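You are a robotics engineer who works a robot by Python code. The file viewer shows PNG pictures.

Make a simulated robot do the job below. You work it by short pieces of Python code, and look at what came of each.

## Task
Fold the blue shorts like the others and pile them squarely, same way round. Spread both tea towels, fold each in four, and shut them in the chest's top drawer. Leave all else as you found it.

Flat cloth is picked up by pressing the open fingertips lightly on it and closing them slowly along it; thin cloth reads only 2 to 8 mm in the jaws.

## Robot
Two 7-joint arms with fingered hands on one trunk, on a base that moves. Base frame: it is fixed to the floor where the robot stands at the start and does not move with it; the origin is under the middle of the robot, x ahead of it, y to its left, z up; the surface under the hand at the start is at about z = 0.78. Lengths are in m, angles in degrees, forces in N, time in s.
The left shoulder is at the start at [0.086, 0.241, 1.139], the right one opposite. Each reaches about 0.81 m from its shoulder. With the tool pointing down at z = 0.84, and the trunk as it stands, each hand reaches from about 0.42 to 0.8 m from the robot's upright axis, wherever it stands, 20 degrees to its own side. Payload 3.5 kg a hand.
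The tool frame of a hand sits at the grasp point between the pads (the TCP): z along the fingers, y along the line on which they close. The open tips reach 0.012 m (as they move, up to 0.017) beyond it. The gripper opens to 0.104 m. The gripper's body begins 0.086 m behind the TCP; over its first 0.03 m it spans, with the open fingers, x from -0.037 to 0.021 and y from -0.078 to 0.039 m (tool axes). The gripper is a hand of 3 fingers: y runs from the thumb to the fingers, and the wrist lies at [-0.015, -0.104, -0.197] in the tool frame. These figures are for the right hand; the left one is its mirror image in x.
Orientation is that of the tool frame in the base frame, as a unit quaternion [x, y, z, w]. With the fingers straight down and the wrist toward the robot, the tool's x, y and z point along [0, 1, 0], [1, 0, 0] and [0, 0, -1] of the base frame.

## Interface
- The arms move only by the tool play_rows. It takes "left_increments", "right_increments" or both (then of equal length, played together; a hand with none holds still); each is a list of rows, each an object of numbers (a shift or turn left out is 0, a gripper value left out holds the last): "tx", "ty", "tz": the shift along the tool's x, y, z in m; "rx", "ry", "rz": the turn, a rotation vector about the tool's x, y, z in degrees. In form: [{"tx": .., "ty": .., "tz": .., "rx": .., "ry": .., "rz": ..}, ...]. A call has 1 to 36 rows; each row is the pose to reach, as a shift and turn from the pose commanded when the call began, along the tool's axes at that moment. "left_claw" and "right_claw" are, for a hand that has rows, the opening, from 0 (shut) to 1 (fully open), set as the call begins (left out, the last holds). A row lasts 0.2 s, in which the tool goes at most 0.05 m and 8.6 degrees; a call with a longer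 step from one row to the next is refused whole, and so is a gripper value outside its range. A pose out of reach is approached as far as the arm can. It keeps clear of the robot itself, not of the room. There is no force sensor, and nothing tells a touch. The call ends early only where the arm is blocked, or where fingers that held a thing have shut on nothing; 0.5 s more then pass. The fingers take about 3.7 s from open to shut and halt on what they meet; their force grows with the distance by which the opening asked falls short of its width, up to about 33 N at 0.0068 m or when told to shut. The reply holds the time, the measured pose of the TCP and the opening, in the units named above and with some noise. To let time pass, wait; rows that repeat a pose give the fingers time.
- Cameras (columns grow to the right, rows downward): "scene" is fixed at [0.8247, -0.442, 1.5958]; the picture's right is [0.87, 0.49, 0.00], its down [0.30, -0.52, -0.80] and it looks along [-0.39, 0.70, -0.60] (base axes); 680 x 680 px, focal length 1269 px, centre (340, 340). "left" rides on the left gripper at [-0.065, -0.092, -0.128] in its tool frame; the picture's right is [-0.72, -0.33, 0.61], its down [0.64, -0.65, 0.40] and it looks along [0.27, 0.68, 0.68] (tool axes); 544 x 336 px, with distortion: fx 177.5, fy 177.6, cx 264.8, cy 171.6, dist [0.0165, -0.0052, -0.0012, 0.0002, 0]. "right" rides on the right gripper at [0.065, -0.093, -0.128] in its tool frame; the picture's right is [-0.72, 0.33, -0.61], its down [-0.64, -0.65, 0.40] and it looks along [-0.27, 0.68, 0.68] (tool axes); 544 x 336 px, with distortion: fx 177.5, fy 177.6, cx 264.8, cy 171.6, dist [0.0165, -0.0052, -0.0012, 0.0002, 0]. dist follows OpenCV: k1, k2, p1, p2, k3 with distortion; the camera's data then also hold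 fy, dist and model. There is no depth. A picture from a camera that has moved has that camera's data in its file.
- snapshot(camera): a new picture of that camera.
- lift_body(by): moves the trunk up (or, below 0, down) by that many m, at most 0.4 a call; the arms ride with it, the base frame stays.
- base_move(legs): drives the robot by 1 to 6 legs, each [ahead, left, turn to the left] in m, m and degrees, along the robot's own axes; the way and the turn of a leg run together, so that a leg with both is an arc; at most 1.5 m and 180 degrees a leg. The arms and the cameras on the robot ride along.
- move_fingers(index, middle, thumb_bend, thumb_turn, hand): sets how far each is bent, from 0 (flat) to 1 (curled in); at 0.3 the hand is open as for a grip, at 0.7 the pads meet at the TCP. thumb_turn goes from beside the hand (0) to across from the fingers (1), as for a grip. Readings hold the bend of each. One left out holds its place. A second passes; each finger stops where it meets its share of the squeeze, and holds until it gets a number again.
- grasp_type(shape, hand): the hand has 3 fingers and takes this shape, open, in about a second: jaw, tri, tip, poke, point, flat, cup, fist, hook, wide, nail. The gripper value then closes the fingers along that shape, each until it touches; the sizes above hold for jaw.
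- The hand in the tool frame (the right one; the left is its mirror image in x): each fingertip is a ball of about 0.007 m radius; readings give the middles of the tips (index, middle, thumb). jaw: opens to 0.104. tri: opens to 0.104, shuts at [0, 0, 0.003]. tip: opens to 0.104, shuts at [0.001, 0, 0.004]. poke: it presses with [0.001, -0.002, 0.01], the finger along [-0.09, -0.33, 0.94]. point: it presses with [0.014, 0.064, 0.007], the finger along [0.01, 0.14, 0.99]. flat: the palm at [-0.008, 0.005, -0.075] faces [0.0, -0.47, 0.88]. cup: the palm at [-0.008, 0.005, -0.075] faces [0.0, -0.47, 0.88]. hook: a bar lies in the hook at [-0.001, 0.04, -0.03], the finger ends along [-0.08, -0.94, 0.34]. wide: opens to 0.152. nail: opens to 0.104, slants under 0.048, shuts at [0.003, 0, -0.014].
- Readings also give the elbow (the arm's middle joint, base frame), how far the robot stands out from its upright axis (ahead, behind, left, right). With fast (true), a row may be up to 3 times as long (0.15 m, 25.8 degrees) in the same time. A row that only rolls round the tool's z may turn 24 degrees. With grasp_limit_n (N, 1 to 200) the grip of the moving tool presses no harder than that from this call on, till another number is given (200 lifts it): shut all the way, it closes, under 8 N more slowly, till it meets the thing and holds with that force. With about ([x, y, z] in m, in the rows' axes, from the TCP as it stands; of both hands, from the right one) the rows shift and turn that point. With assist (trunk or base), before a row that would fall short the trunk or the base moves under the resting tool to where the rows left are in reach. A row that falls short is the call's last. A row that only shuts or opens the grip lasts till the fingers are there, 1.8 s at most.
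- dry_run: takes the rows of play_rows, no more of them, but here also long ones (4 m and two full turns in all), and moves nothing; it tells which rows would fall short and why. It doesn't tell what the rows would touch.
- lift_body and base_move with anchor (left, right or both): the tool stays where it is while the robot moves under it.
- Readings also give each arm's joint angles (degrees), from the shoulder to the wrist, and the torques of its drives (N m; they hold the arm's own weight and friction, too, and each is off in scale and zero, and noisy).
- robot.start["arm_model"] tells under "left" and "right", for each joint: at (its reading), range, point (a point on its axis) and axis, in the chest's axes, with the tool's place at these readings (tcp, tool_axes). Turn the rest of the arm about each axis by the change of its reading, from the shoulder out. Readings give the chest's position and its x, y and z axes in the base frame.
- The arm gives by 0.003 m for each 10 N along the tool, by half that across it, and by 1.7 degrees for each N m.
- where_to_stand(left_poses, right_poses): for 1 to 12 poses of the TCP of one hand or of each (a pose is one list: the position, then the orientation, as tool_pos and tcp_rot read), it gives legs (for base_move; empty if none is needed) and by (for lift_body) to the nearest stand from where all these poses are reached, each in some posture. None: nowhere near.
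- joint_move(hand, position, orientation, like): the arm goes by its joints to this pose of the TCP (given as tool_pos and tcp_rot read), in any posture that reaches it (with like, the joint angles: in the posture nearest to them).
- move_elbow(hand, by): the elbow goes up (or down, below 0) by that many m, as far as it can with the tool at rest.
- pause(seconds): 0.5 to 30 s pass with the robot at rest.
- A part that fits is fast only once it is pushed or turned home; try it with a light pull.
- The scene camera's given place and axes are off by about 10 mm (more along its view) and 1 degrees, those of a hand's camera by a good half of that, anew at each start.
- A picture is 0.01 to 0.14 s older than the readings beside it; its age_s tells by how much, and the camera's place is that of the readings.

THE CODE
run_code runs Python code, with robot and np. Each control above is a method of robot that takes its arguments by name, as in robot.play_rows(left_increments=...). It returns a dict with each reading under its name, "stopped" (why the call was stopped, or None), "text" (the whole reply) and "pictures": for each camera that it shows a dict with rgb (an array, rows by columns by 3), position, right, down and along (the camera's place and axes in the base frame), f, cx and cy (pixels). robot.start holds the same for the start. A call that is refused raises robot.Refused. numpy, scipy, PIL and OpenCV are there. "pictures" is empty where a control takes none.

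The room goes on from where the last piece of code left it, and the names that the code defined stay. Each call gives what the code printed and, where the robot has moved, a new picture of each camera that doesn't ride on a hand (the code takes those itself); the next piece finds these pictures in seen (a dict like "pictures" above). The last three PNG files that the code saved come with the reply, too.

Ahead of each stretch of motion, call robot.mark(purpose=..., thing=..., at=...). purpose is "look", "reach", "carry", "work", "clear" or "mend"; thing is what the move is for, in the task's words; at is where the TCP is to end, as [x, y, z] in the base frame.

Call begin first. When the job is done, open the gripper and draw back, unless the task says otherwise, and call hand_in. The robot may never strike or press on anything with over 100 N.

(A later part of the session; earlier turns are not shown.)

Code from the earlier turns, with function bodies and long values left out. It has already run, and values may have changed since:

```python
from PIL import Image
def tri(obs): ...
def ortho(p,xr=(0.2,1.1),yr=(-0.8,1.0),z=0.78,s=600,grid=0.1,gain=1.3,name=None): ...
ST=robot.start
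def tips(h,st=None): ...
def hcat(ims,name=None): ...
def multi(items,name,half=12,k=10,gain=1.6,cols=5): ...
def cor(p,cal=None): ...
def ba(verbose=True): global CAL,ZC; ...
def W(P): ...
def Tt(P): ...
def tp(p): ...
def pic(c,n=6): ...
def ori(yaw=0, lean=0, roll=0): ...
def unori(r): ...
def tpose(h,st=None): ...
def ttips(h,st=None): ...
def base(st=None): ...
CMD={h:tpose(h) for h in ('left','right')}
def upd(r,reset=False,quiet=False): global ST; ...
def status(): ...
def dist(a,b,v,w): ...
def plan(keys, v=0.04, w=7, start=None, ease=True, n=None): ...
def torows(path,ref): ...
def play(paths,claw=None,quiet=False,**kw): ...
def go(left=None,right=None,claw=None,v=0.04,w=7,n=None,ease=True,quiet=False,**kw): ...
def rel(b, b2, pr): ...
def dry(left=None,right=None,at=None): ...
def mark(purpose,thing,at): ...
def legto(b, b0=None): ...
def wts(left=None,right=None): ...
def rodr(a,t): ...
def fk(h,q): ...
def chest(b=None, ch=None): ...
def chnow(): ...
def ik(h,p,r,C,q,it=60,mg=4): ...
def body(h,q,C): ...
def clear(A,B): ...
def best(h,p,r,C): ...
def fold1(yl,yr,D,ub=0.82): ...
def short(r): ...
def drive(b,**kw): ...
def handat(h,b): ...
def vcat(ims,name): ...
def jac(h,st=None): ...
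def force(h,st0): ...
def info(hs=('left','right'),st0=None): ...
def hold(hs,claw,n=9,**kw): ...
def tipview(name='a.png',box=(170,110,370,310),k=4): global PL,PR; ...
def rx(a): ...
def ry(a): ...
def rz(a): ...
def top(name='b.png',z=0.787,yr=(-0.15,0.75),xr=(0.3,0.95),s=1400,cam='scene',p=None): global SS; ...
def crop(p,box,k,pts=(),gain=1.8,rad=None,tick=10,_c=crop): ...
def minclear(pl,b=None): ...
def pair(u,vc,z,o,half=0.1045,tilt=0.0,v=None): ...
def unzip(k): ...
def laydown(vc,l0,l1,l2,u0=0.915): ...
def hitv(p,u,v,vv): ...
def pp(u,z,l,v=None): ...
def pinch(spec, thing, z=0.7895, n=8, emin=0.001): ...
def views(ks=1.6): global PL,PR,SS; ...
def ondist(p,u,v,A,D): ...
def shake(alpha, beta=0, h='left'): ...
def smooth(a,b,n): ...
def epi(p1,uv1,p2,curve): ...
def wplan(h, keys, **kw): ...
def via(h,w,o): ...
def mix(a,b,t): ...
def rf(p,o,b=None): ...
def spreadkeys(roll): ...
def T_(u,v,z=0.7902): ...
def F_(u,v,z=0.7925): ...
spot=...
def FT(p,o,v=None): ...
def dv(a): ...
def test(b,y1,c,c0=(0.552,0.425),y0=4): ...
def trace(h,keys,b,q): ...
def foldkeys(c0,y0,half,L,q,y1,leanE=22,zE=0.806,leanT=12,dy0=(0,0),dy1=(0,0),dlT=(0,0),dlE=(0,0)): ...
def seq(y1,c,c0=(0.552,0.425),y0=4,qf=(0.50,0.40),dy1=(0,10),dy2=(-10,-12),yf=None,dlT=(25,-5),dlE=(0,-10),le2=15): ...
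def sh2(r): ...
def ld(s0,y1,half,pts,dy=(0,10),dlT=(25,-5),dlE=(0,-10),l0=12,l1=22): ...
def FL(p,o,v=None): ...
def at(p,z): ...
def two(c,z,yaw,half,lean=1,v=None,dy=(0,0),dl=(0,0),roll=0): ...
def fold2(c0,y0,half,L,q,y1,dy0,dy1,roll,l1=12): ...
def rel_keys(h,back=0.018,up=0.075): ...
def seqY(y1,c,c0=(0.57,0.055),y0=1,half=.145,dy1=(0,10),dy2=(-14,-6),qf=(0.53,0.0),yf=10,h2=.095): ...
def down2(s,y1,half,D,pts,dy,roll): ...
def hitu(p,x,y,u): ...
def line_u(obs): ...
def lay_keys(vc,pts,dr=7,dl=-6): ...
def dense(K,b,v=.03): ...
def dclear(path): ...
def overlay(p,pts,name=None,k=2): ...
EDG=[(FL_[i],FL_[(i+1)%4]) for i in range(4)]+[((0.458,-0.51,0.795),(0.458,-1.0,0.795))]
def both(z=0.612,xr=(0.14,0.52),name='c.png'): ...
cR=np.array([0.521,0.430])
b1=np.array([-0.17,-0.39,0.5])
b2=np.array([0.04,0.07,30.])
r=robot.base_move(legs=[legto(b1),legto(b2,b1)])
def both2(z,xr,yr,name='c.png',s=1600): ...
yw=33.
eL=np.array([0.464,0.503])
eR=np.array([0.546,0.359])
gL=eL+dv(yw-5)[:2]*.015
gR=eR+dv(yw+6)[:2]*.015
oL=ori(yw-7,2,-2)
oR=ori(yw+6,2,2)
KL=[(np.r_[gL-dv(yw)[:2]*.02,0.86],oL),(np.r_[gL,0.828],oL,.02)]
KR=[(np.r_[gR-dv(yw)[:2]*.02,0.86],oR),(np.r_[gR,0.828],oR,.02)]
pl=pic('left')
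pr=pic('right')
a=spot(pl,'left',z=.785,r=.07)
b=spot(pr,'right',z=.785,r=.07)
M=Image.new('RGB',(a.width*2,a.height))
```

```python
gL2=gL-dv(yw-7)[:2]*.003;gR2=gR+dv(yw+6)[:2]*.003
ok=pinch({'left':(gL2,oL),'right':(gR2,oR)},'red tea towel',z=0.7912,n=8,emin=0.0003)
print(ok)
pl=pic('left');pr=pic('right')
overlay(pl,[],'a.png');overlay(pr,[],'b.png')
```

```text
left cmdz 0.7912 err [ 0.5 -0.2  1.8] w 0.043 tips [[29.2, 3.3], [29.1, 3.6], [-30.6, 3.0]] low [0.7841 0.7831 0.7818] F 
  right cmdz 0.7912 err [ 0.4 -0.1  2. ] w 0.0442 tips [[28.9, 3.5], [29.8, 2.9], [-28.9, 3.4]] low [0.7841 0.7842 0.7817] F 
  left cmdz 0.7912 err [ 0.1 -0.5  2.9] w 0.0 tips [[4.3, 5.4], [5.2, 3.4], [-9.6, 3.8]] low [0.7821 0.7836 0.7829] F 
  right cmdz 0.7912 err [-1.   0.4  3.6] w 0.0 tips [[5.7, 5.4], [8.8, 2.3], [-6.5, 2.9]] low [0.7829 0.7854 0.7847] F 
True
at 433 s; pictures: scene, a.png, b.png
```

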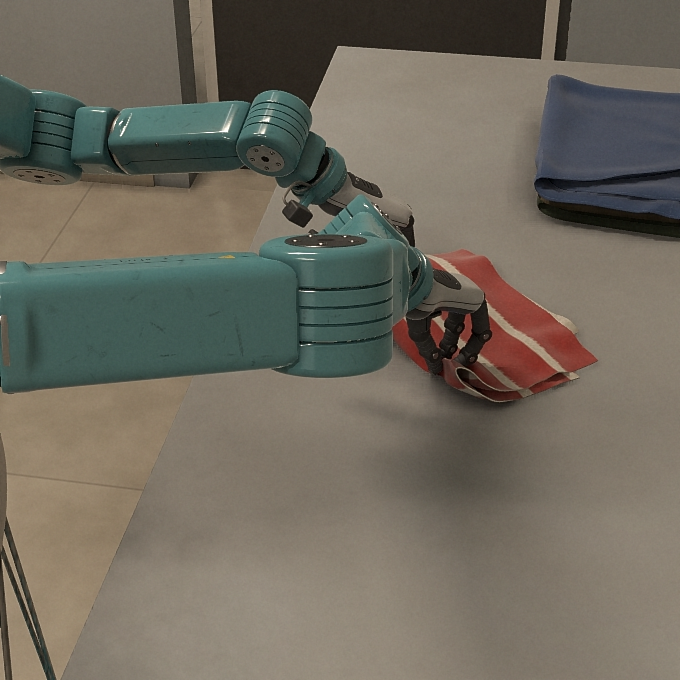

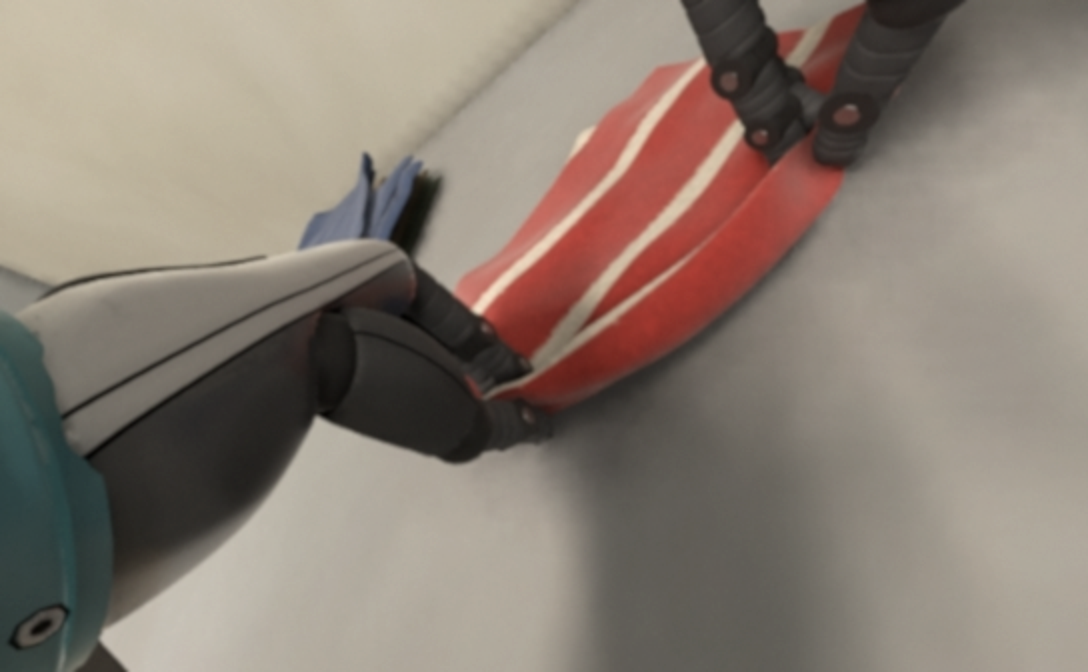

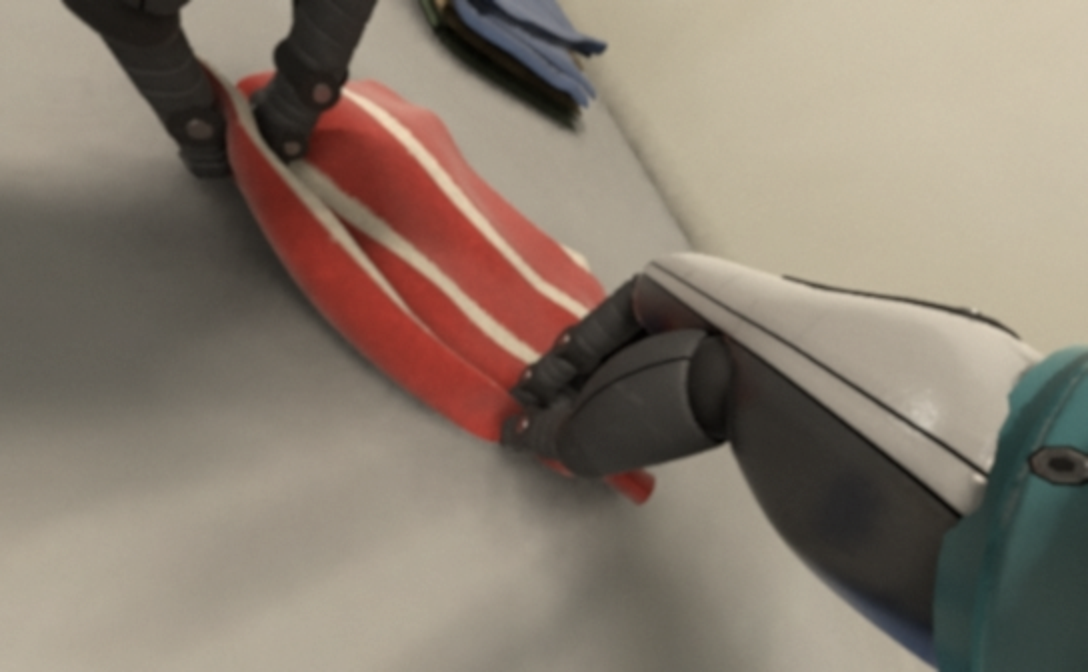

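```python
pL=CMD['left'][0].copy();pR=CMD['right'][0].copy();f=dv(33)
KL=[(pL+[0,0,.02],oL,.008),(pL+f*.01+[0,0,.08],oL,.02)];KR=[(pR+[0,0,.02],oR,.008),(pR+f*.01+[0,0,.08],oR,.02)]
mark('carry','red tea towel',pL+f*.03+[0,0,.2])
go(KL,KR)
pl=pic('left');pr=pic('right')
overlay(pl,[],'a.png');overlay(pr,[],'b.png')
crop(pic('scene'),(380,200,640,440),4,gain=1.5).save('c.png')
```

```text
left [0.483  0.5133 0.8713] [25.9  2.1 -2.1] err mm [ 0.  -0.8  0.1] w 0.0 tipz [0.8663 0.8678 0.8672] elb [0.11 0.53 0.97]
right [0.5686 0.3757 0.8719] [39.  2.  2.] err mm [ 0.2 -0.   0.7] w 0.0 tipz [0.8669 0.8698 0.8688] elb [0.51 0.02 1.14]
t 435.8 base [ 0.0433  0.057  30.5   ] chest [0.0985 0.0911 1.1418]
at 436 s; pictures: scene, a.png, b.png, c.png
```

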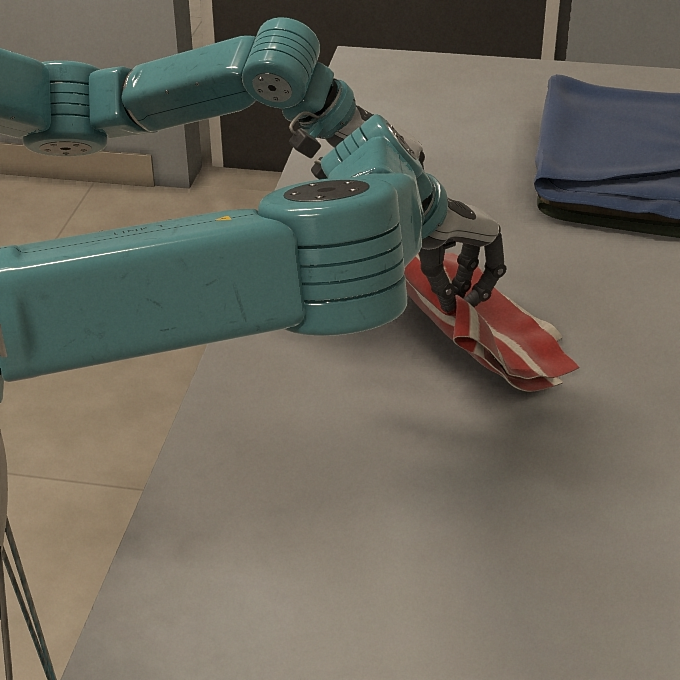

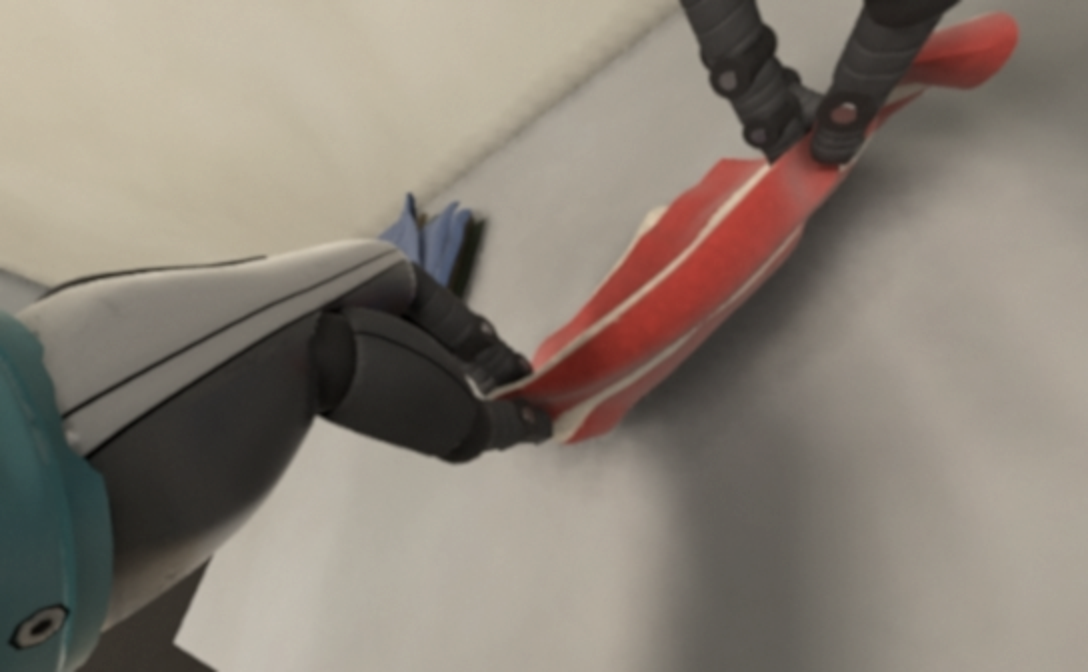

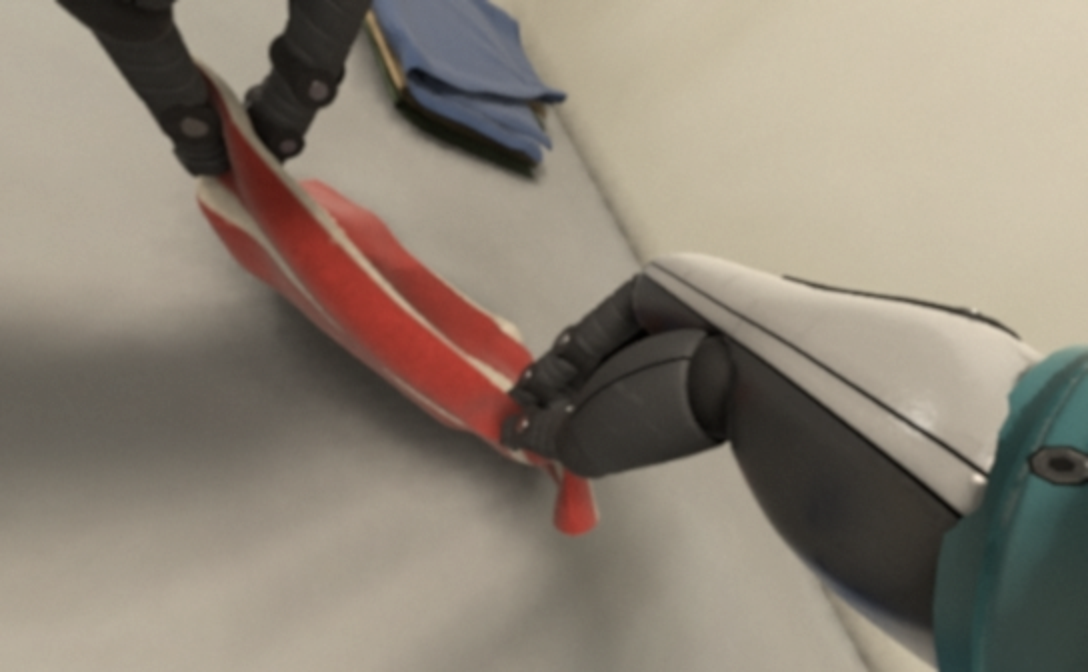

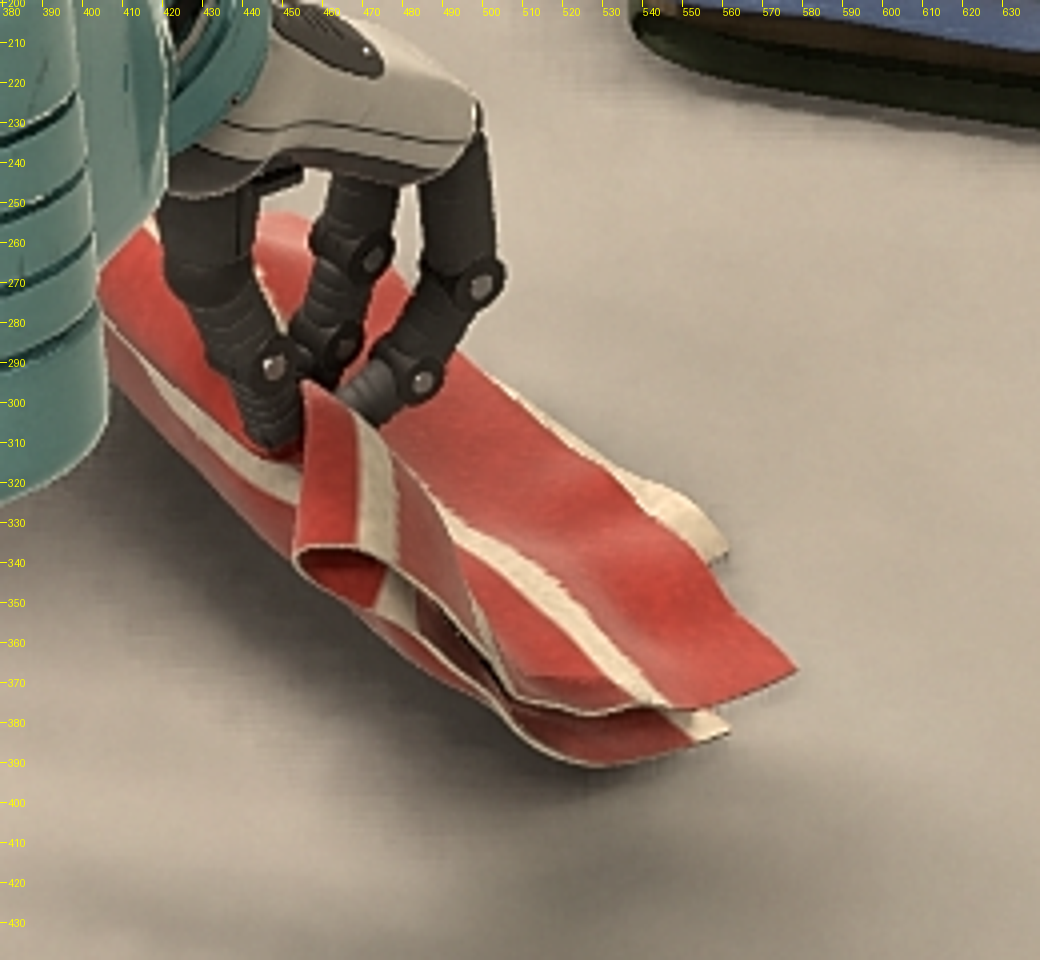

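```python
half=float(np.linalg.norm(CMD['left'][0]-CMD['right'][0])/2);print(half)
c0=(CMD['left'][0]+CMD['right'][0])[:2]/2
b=base();cc=b[:2]+dv(b[2])[:2]*.505+dv(b[2]+90)[:2]*.118;print(c0,cc)
K=unzip([two(c0,0.94,30.5,half,2,v=.025,dy=(-5,8),roll=2),two((c0+cc)/2,0.99,30.5,half,1,v=.03,dy=(-6,7),roll=2),two(cc,1.0,30.5,half,0,v=.03,dy=(-6,7),roll=2)])
P=plan(K);print(sh2(dry(P['left'],P['right'])))
play(P)
pl=pic('left');pr=pic('right')
overlay(pl,[],'a.png');overlay(pr,[],'b.png')
```

```text
0.08132414487296727
[0.5257 0.445 ] [0.4185 0.415 ]
OK
left [0.3771 0.484  0.9995] [24.4  0.1 -2. ] err mm [-0.1 -1.  -0.5] w 0.0 tipz [0.9943 0.9958 0.9957] elb [0.08 0.58 1.03]
right [0.4594 0.3446 0.9995] [37.4  0.3  1.9] err mm [-0.3 -0.4 -0.5] w 0.0 tipz [0.9944 0.9971 0.9966] elb [0.5  0.01 1.24]
t 438.3 base [ 0.0433  0.057  30.5   ] chest [0.0987 0.0912 1.1418]
at 440 s; pictures: scene, a.png, b.png
```

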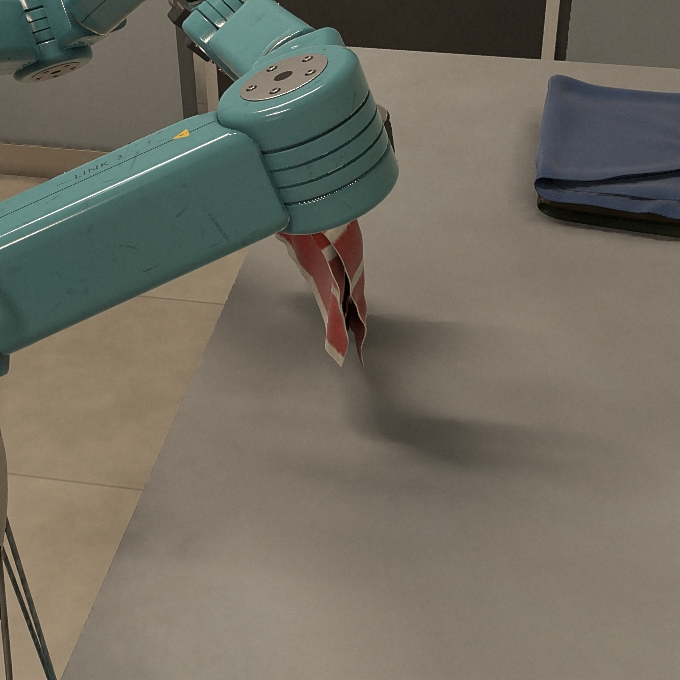

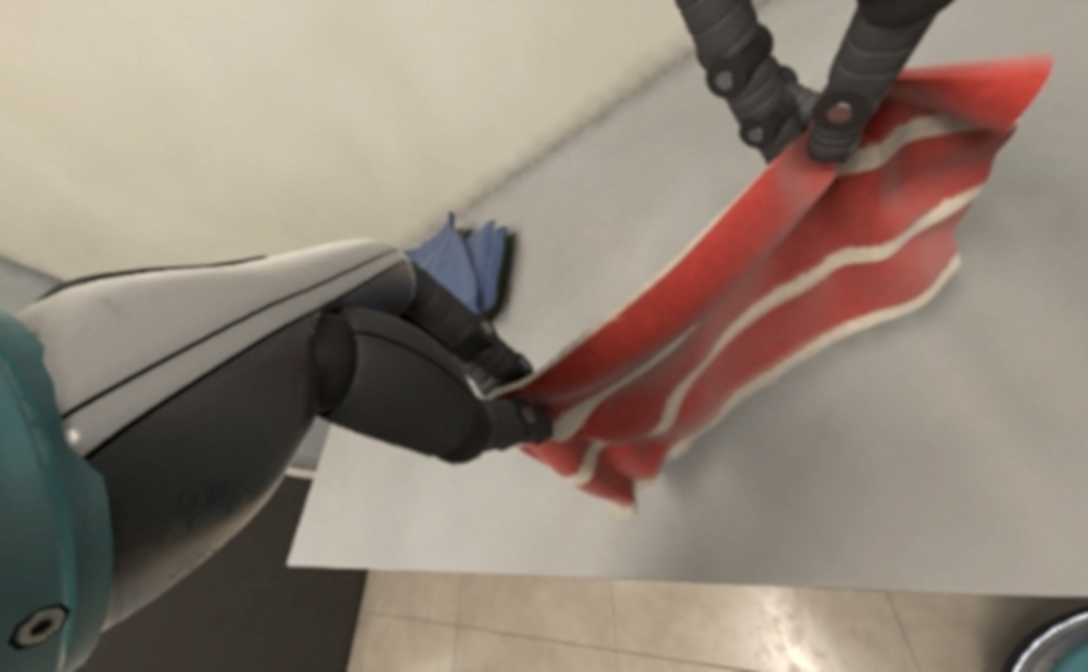

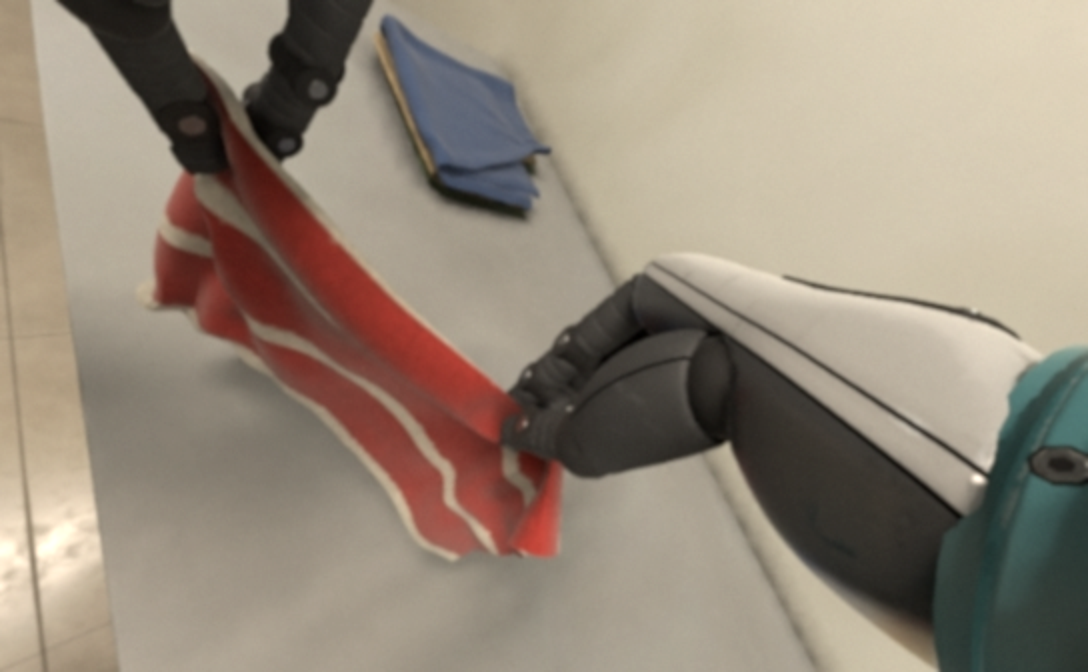

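```python
crop(pic('scene'),(250,200,420,390),5,gain=1.6).save('c.png')
b1=np.array([-0.18,-0.39,0.5]);b2=np.array([-0.185,-0.84,0.5])
mark('carry','red tea towel',handat('left',b2))
r=robot.base_move(legs=[legto(b1),legto(b2,b1)]);upd(r,reset=True);print(r['stopped'])
pl=pic('left');pr=pic('right')
overlay(pl,EDG,'a.png');overlay(pr,EDG,'b.png')
```

```text
left [ 0.3333 -0.6214  0.9997] [-4.7 -0.  -2. ] err mm [0. 0. 0.] w 0.0 tipz [0.9945 0.996  0.9959] elb [ 0.12 -0.39  1.03]
right [ 0.3378 -0.7828  1.    ] [8.4 0.2 1.9] err mm [0. 0. 0.] w 0.0 tipz [0.9948 0.9978 0.9971] elb [ 0.21 -1.09  1.24]
t 445.6 base [-0.1692 -0.8311  1.2   ] chest [-0.1013 -0.8294  1.1419]
None
at 447 s; pictures: scene, c.png, a.png, b.png
```

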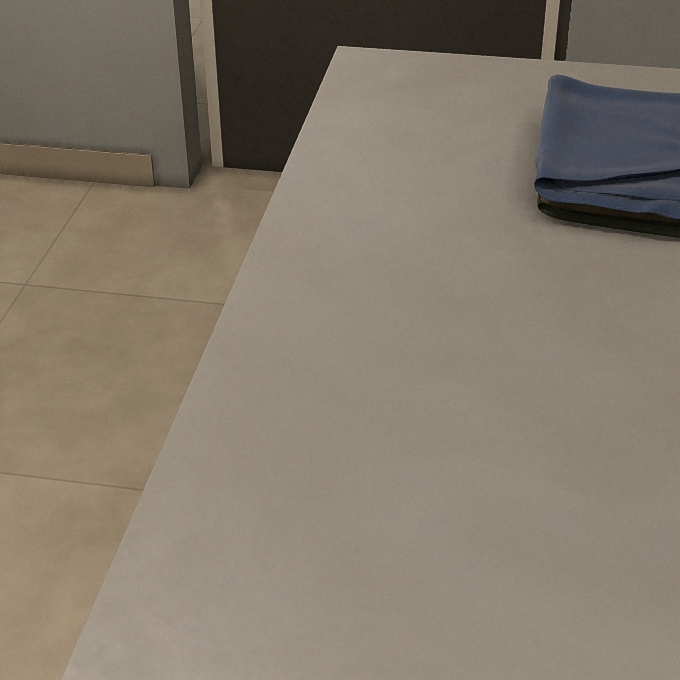

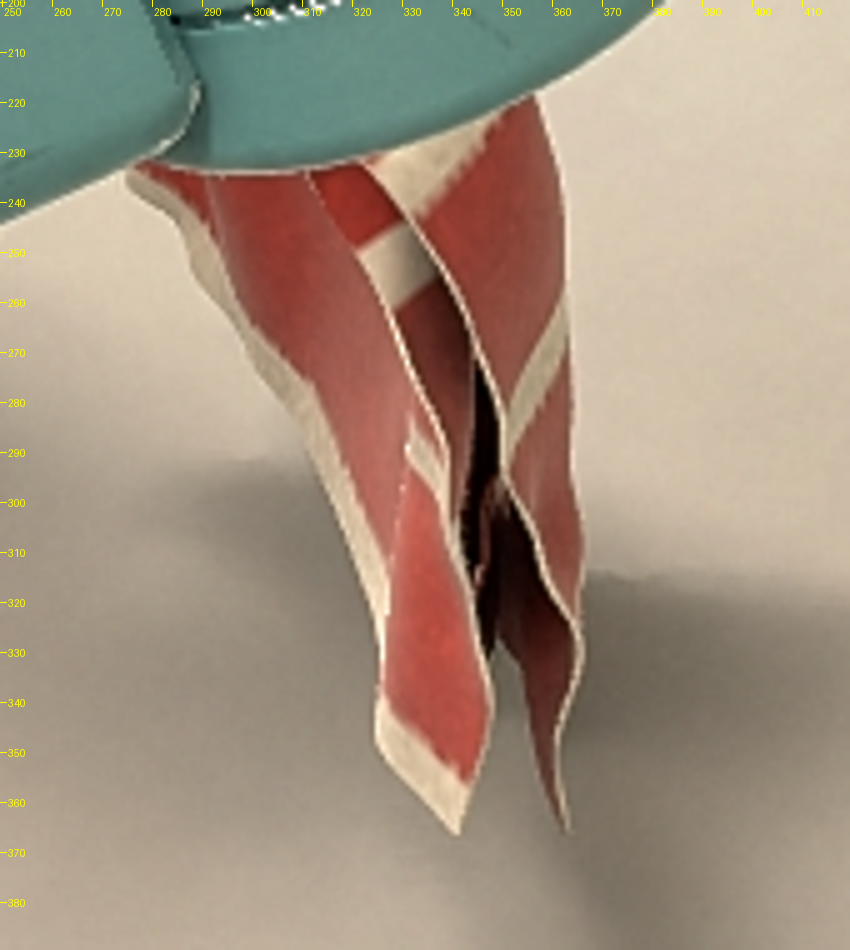

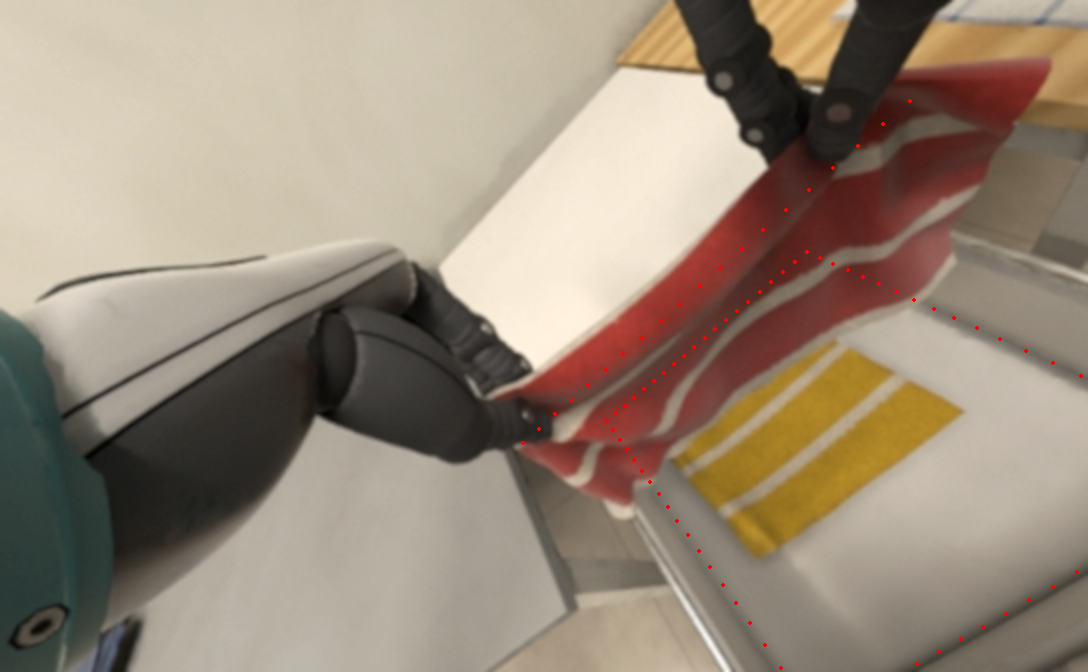

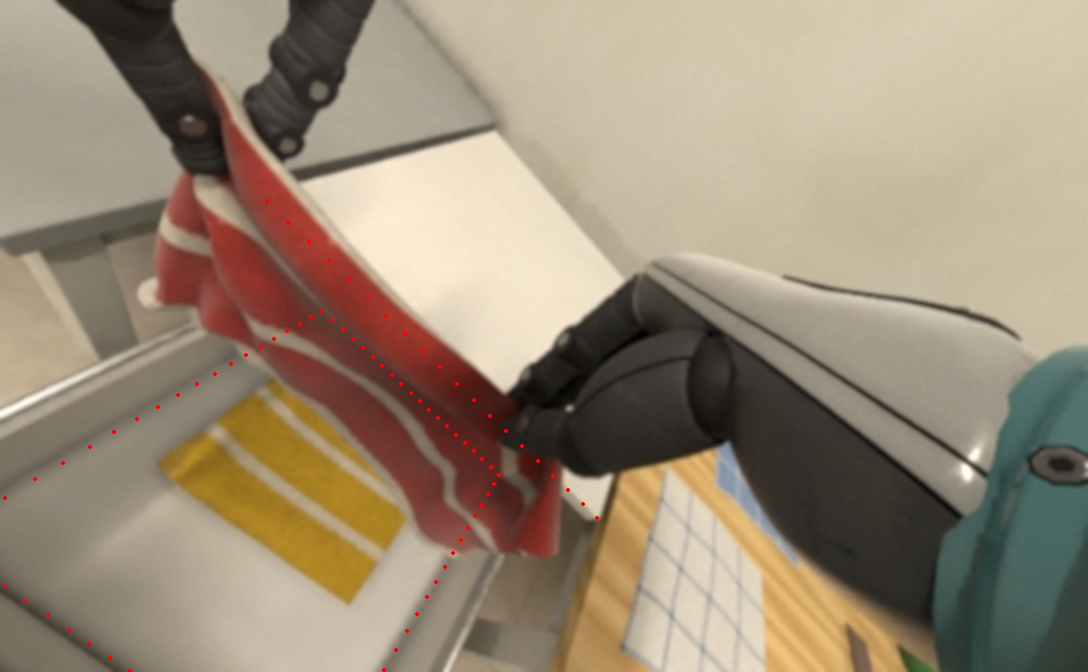

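```python
A=tp(pl);B=tp(pr)
print(tri([(A,958/2,262/2),(B,456/2,558/2)]))
print(tri([(A,628/2,515/2),(B,143/2,290/2)]))
print(tri([(A,1050/2,58/2),(B,558/2,550/2)]))
print(tri([(A,578/2,484/2),(B,162/2,230/2)]))
print(tri([(A,980/2,188/2),(B,495/2,552/2)]))
print('yellow',tri([(A,962/2,411/2),(B,349/2,603/2)]),tri([(A,765/2,558/2),(B,160/2,466/2)]))
crop(pl,(250,190,360,275),8,gain=1.5).save('a.png');crop(pr,(55,75,165,190),8,gain=1.5).save('b.png')
```

```text
(array([ 0.3165, -0.8536,  0.8365]), [array([-0.5, -0.2]), array([-0.2,  0.3])])
(array([ 0.301 , -0.603 ,  0.8918]), [array([-1. , -1.2]), array([-1.7,  1. ])])
(array([ 0.3045, -0.8337,  0.9858]), [array([-2.6, -0.8]), array([-0.8,  1.5])])
(array([ 0.3186, -0.5977,  0.927 ]), [array([0.1, 0.1]), array([ 0.1, -0.1])])
(array([ 0.3129, -0.8427,  0.9129]), [array([0.4, 0.1]), array([ 0.1, -0.2])])
yellow (array([ 0.2761, -0.864 ,  0.5973]), [array([0.3, 0.1]), array([ 0.1, -0.2])]) (array([ 0.2658, -0.6251,  0.6349]), [array([-0.8, -0.8]), array([-1. ,  0.8])])
at 447 s; pictures: a.png, b.png
```

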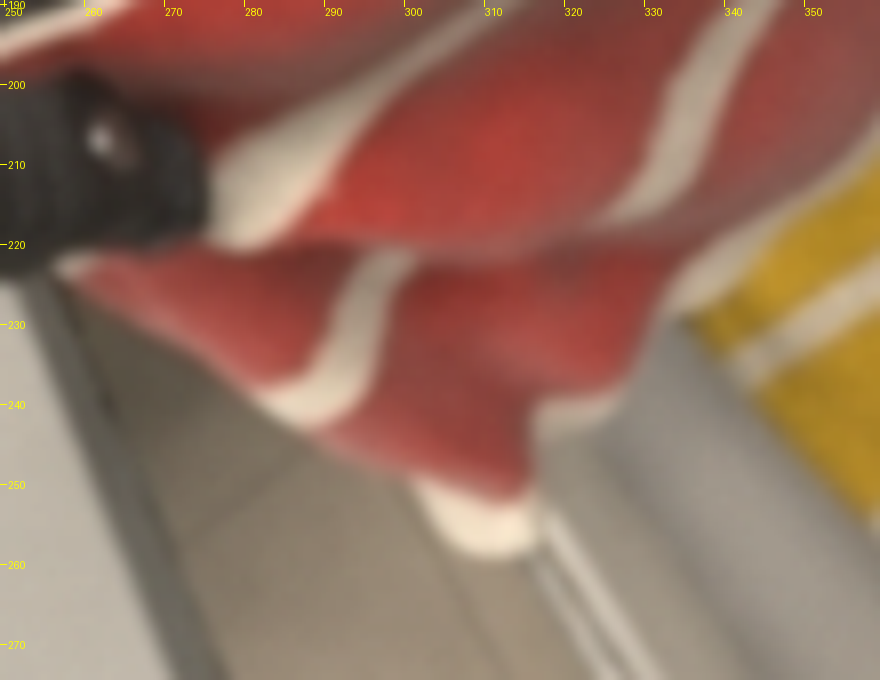

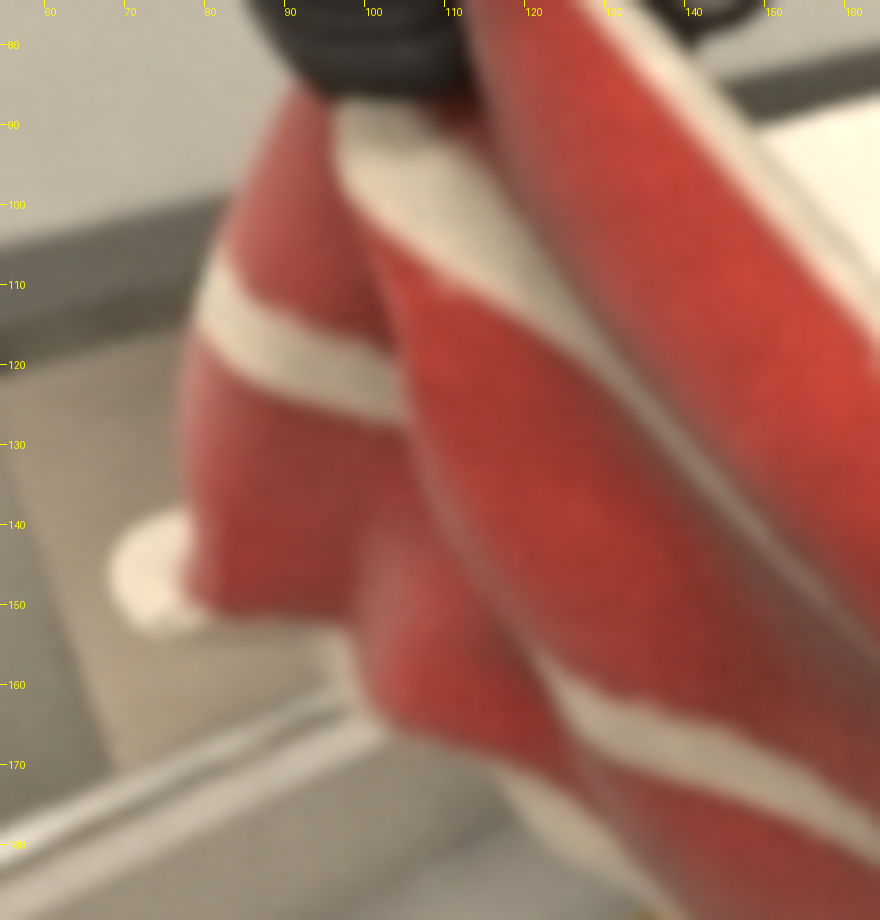

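```python
vc=-0.72
for u0 in (0.22,0.235,0.25):
  for l0 in (-10,-4):
    pts=[((0.335+u0)/2,0.90,l0/2,0),(u0+.003,0.81,l0,0),(u0+.004,0.778,l0,0),(u0+.035,0.757,l0,0),(u0+.075,0.727,-6,0),(u0+.11,0.688,-4,0),(u0+.14,0.654,-2,0)]
    K=lay_keys(vc,pts);P=plan(K,v=.03)
    print(u0,l0,len(P['left']),dclear(P['left']),sh2(dry(P['left'],P['right'])))
```

```text
0.22 -10 17 {'top': 0.054, 'back': 0.099, 'panel': 0.067, 'inner': 0.095} OK
0.22 -4 17 {'top': 0.054, 'back': 0.099, 'panel': 0.065, 'inner': 0.092} OK
0.235 -10 16 {'top': 0.041, 'back': 0.084, 'panel': 0.081, 'inner': 0.107} OK
0.235 -4 16 {'top': 0.041, 'back': 0.084, 'panel': 0.079, 'inner': 0.104} OK
0.25 -10 16 {'top': 0.03, 'back': 0.069, 'panel': 0.095, 'inner': 0.114} OK
0.25 -4 16 {'top': 0.03, 'back': 0.069, 'panel': 0.093, 'inner': 0.111} OK
at 447 s; pictures: scene
```

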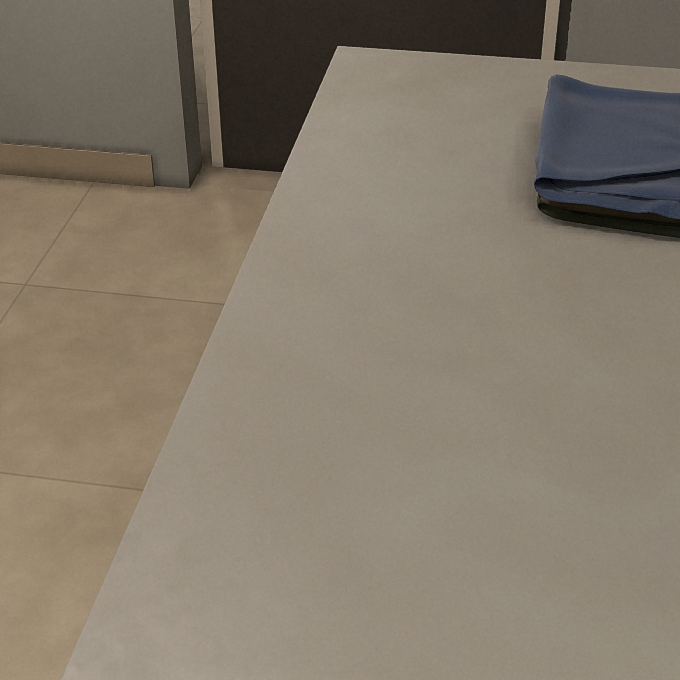

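```python
u0=0.232;l0=-8
K=unzip([two((u,vc),z,0,half,ln,v=v,dy=(-6,7),roll=2) for u,z,ln,v in [(0.275,0.91,-4,.035),(u0+.003,0.82,l0,.03),(u0+.005,0.776,l0,.018),(u0+.036,0.754,l0,.015)]])
P=plan(K);print(dclear(P['left']),sh2(dry(P['left'],P['right'])))
mark('carry','red tea towel',[0.385,vc+half,0.652])
play(P)
pl=pic('left');pr=pic('right')
overlay(pl,EDG,'a.png');overlay(pr,EDG,'b.png');both()
```

```text
{'top': 0.133, 'back': 0.205, 'panel': 0.078, 'inner': 0.097} OK
left [ 0.2678 -0.6378  0.7538] [-5.9 -8.1 -1.9] err mm [-0.2  0.8 -0.2] w 0.0 tipz [0.7481 0.7494 0.7514] elb [ 0.03 -0.38  0.95]
right [ 0.2682 -0.8011  0.7538] [ 7.  -7.8  2. ] err mm [ 0.2  0.2 -0.2] w 0.0 tipz [0.7479 0.7502 0.7518] elb [ 0.22 -1.08  1.1 ]
t 450.2 base [-0.1692 -0.8315  1.2   ] chest [-0.1012 -0.8294  1.1419]
at 450 s; pictures: scene, a.png, b.png, c.png
```

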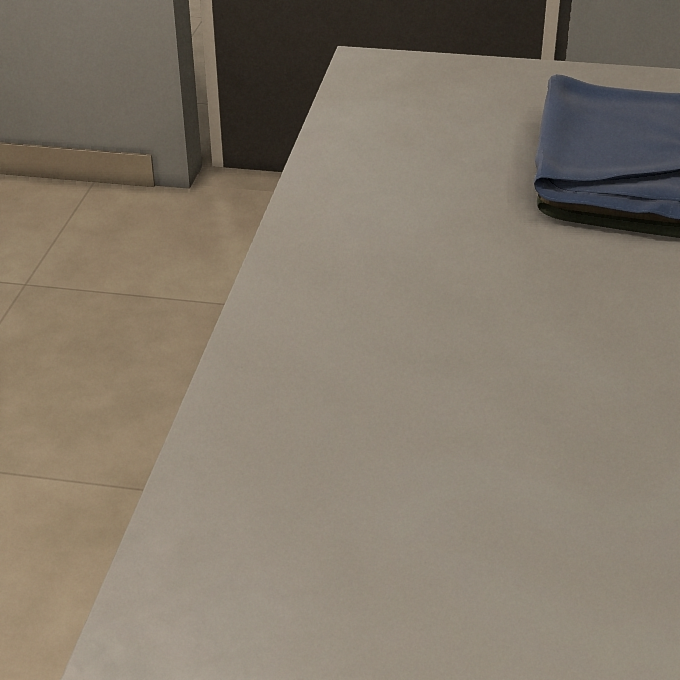

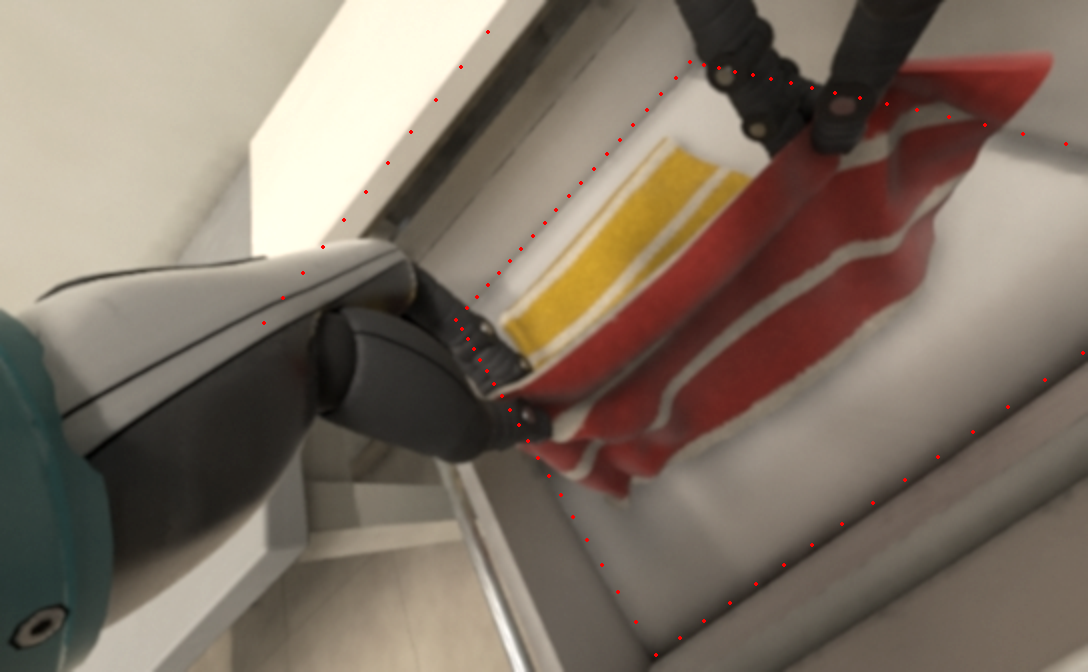

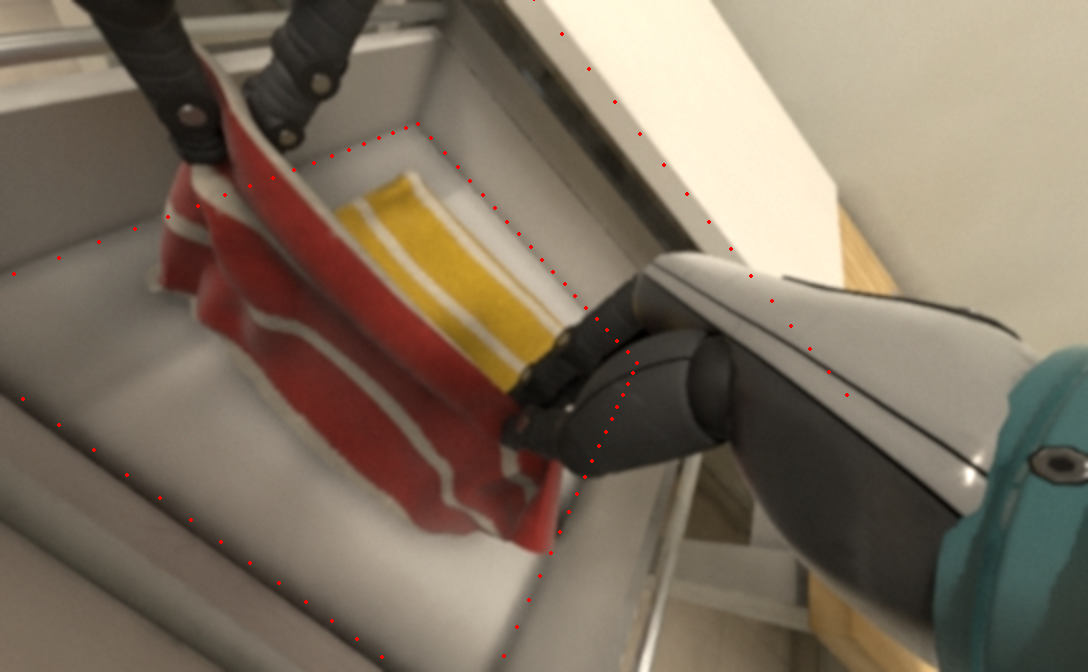

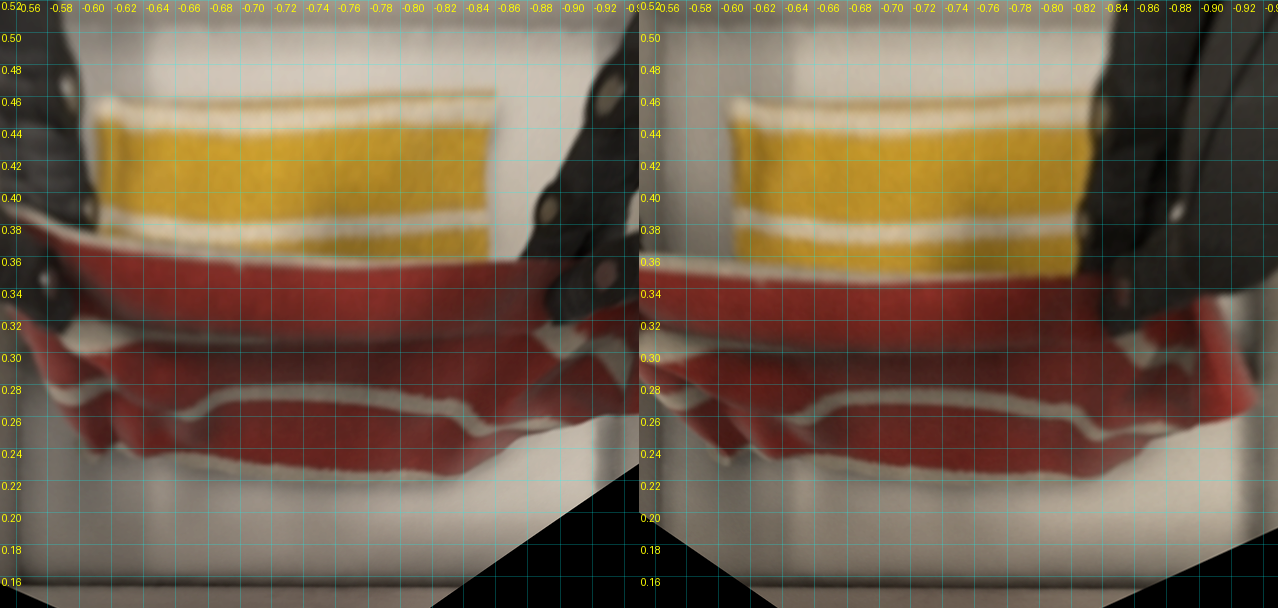

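```python
crop(pl,(400,20,540,180),6,gain=1.7).save('a.png');crop(pr,(180,200,300,295),8,gain=1.7).save('b.png')
```

```text
at 450 s; pictures: a.png, b.png
```

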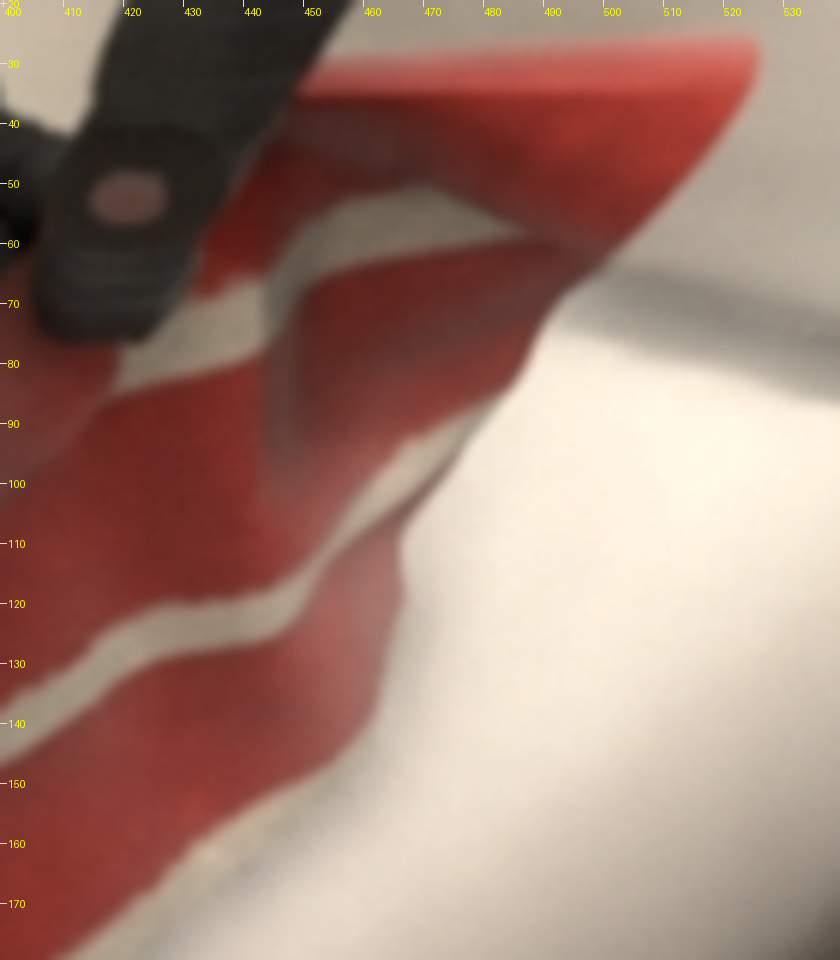

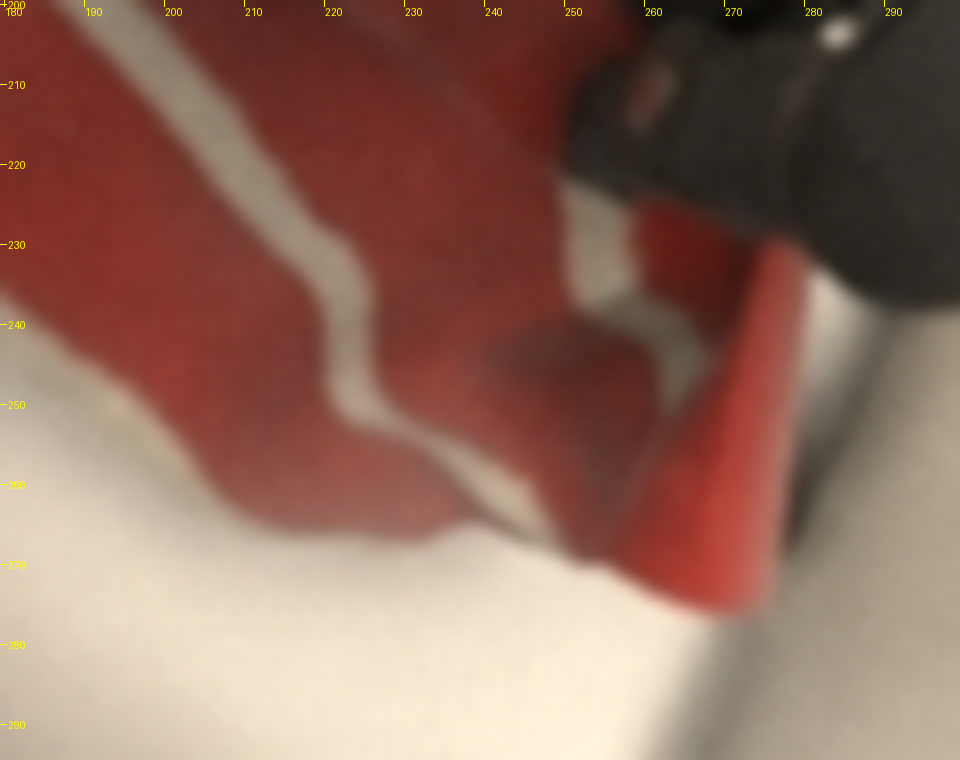

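```python
def two2(u,zl,zr,ln,v,vc_=None):
    vc_=vc if vc_ is None else vc_
    hh=np.sqrt(half**2-((zr-zl)/2)**2);rl=np.degrees(np.arcsin((zr-zl)/2/half))*.6
    return ((np.array([u,vc_+hh,zl]),ori(-6,ln,-2-rl),v),(np.array([u,vc_-hh,zr]),ori(7,ln,2-rl),v))
print(ori(0,0,5).apply([0,0,1]))
for uu in (0.205,0.215,0.225):
    K=unzip([two2(0.25,0.775,0.79,-10,.02),two2(uu,0.775,0.797,-12,.02)])
    P=plan(K);print(uu,dclear(P['left']),sh2(dry(P['left'],P['right'])))
```

```text
[ 0.      0.0872 -0.9962]
0.205 {'top': 0.136, 'back': 0.209, 'panel': 0.049, 'inner': 0.085} OK
0.215 {'top': 0.135, 'back': 0.209, 'panel': 0.058, 'inner': 0.092} OK
0.225 {'top': 0.136, 'back': 0.209, 'panel': 0.067, 'inner': 0.097} OK
at 450 s; pictures: scene
```

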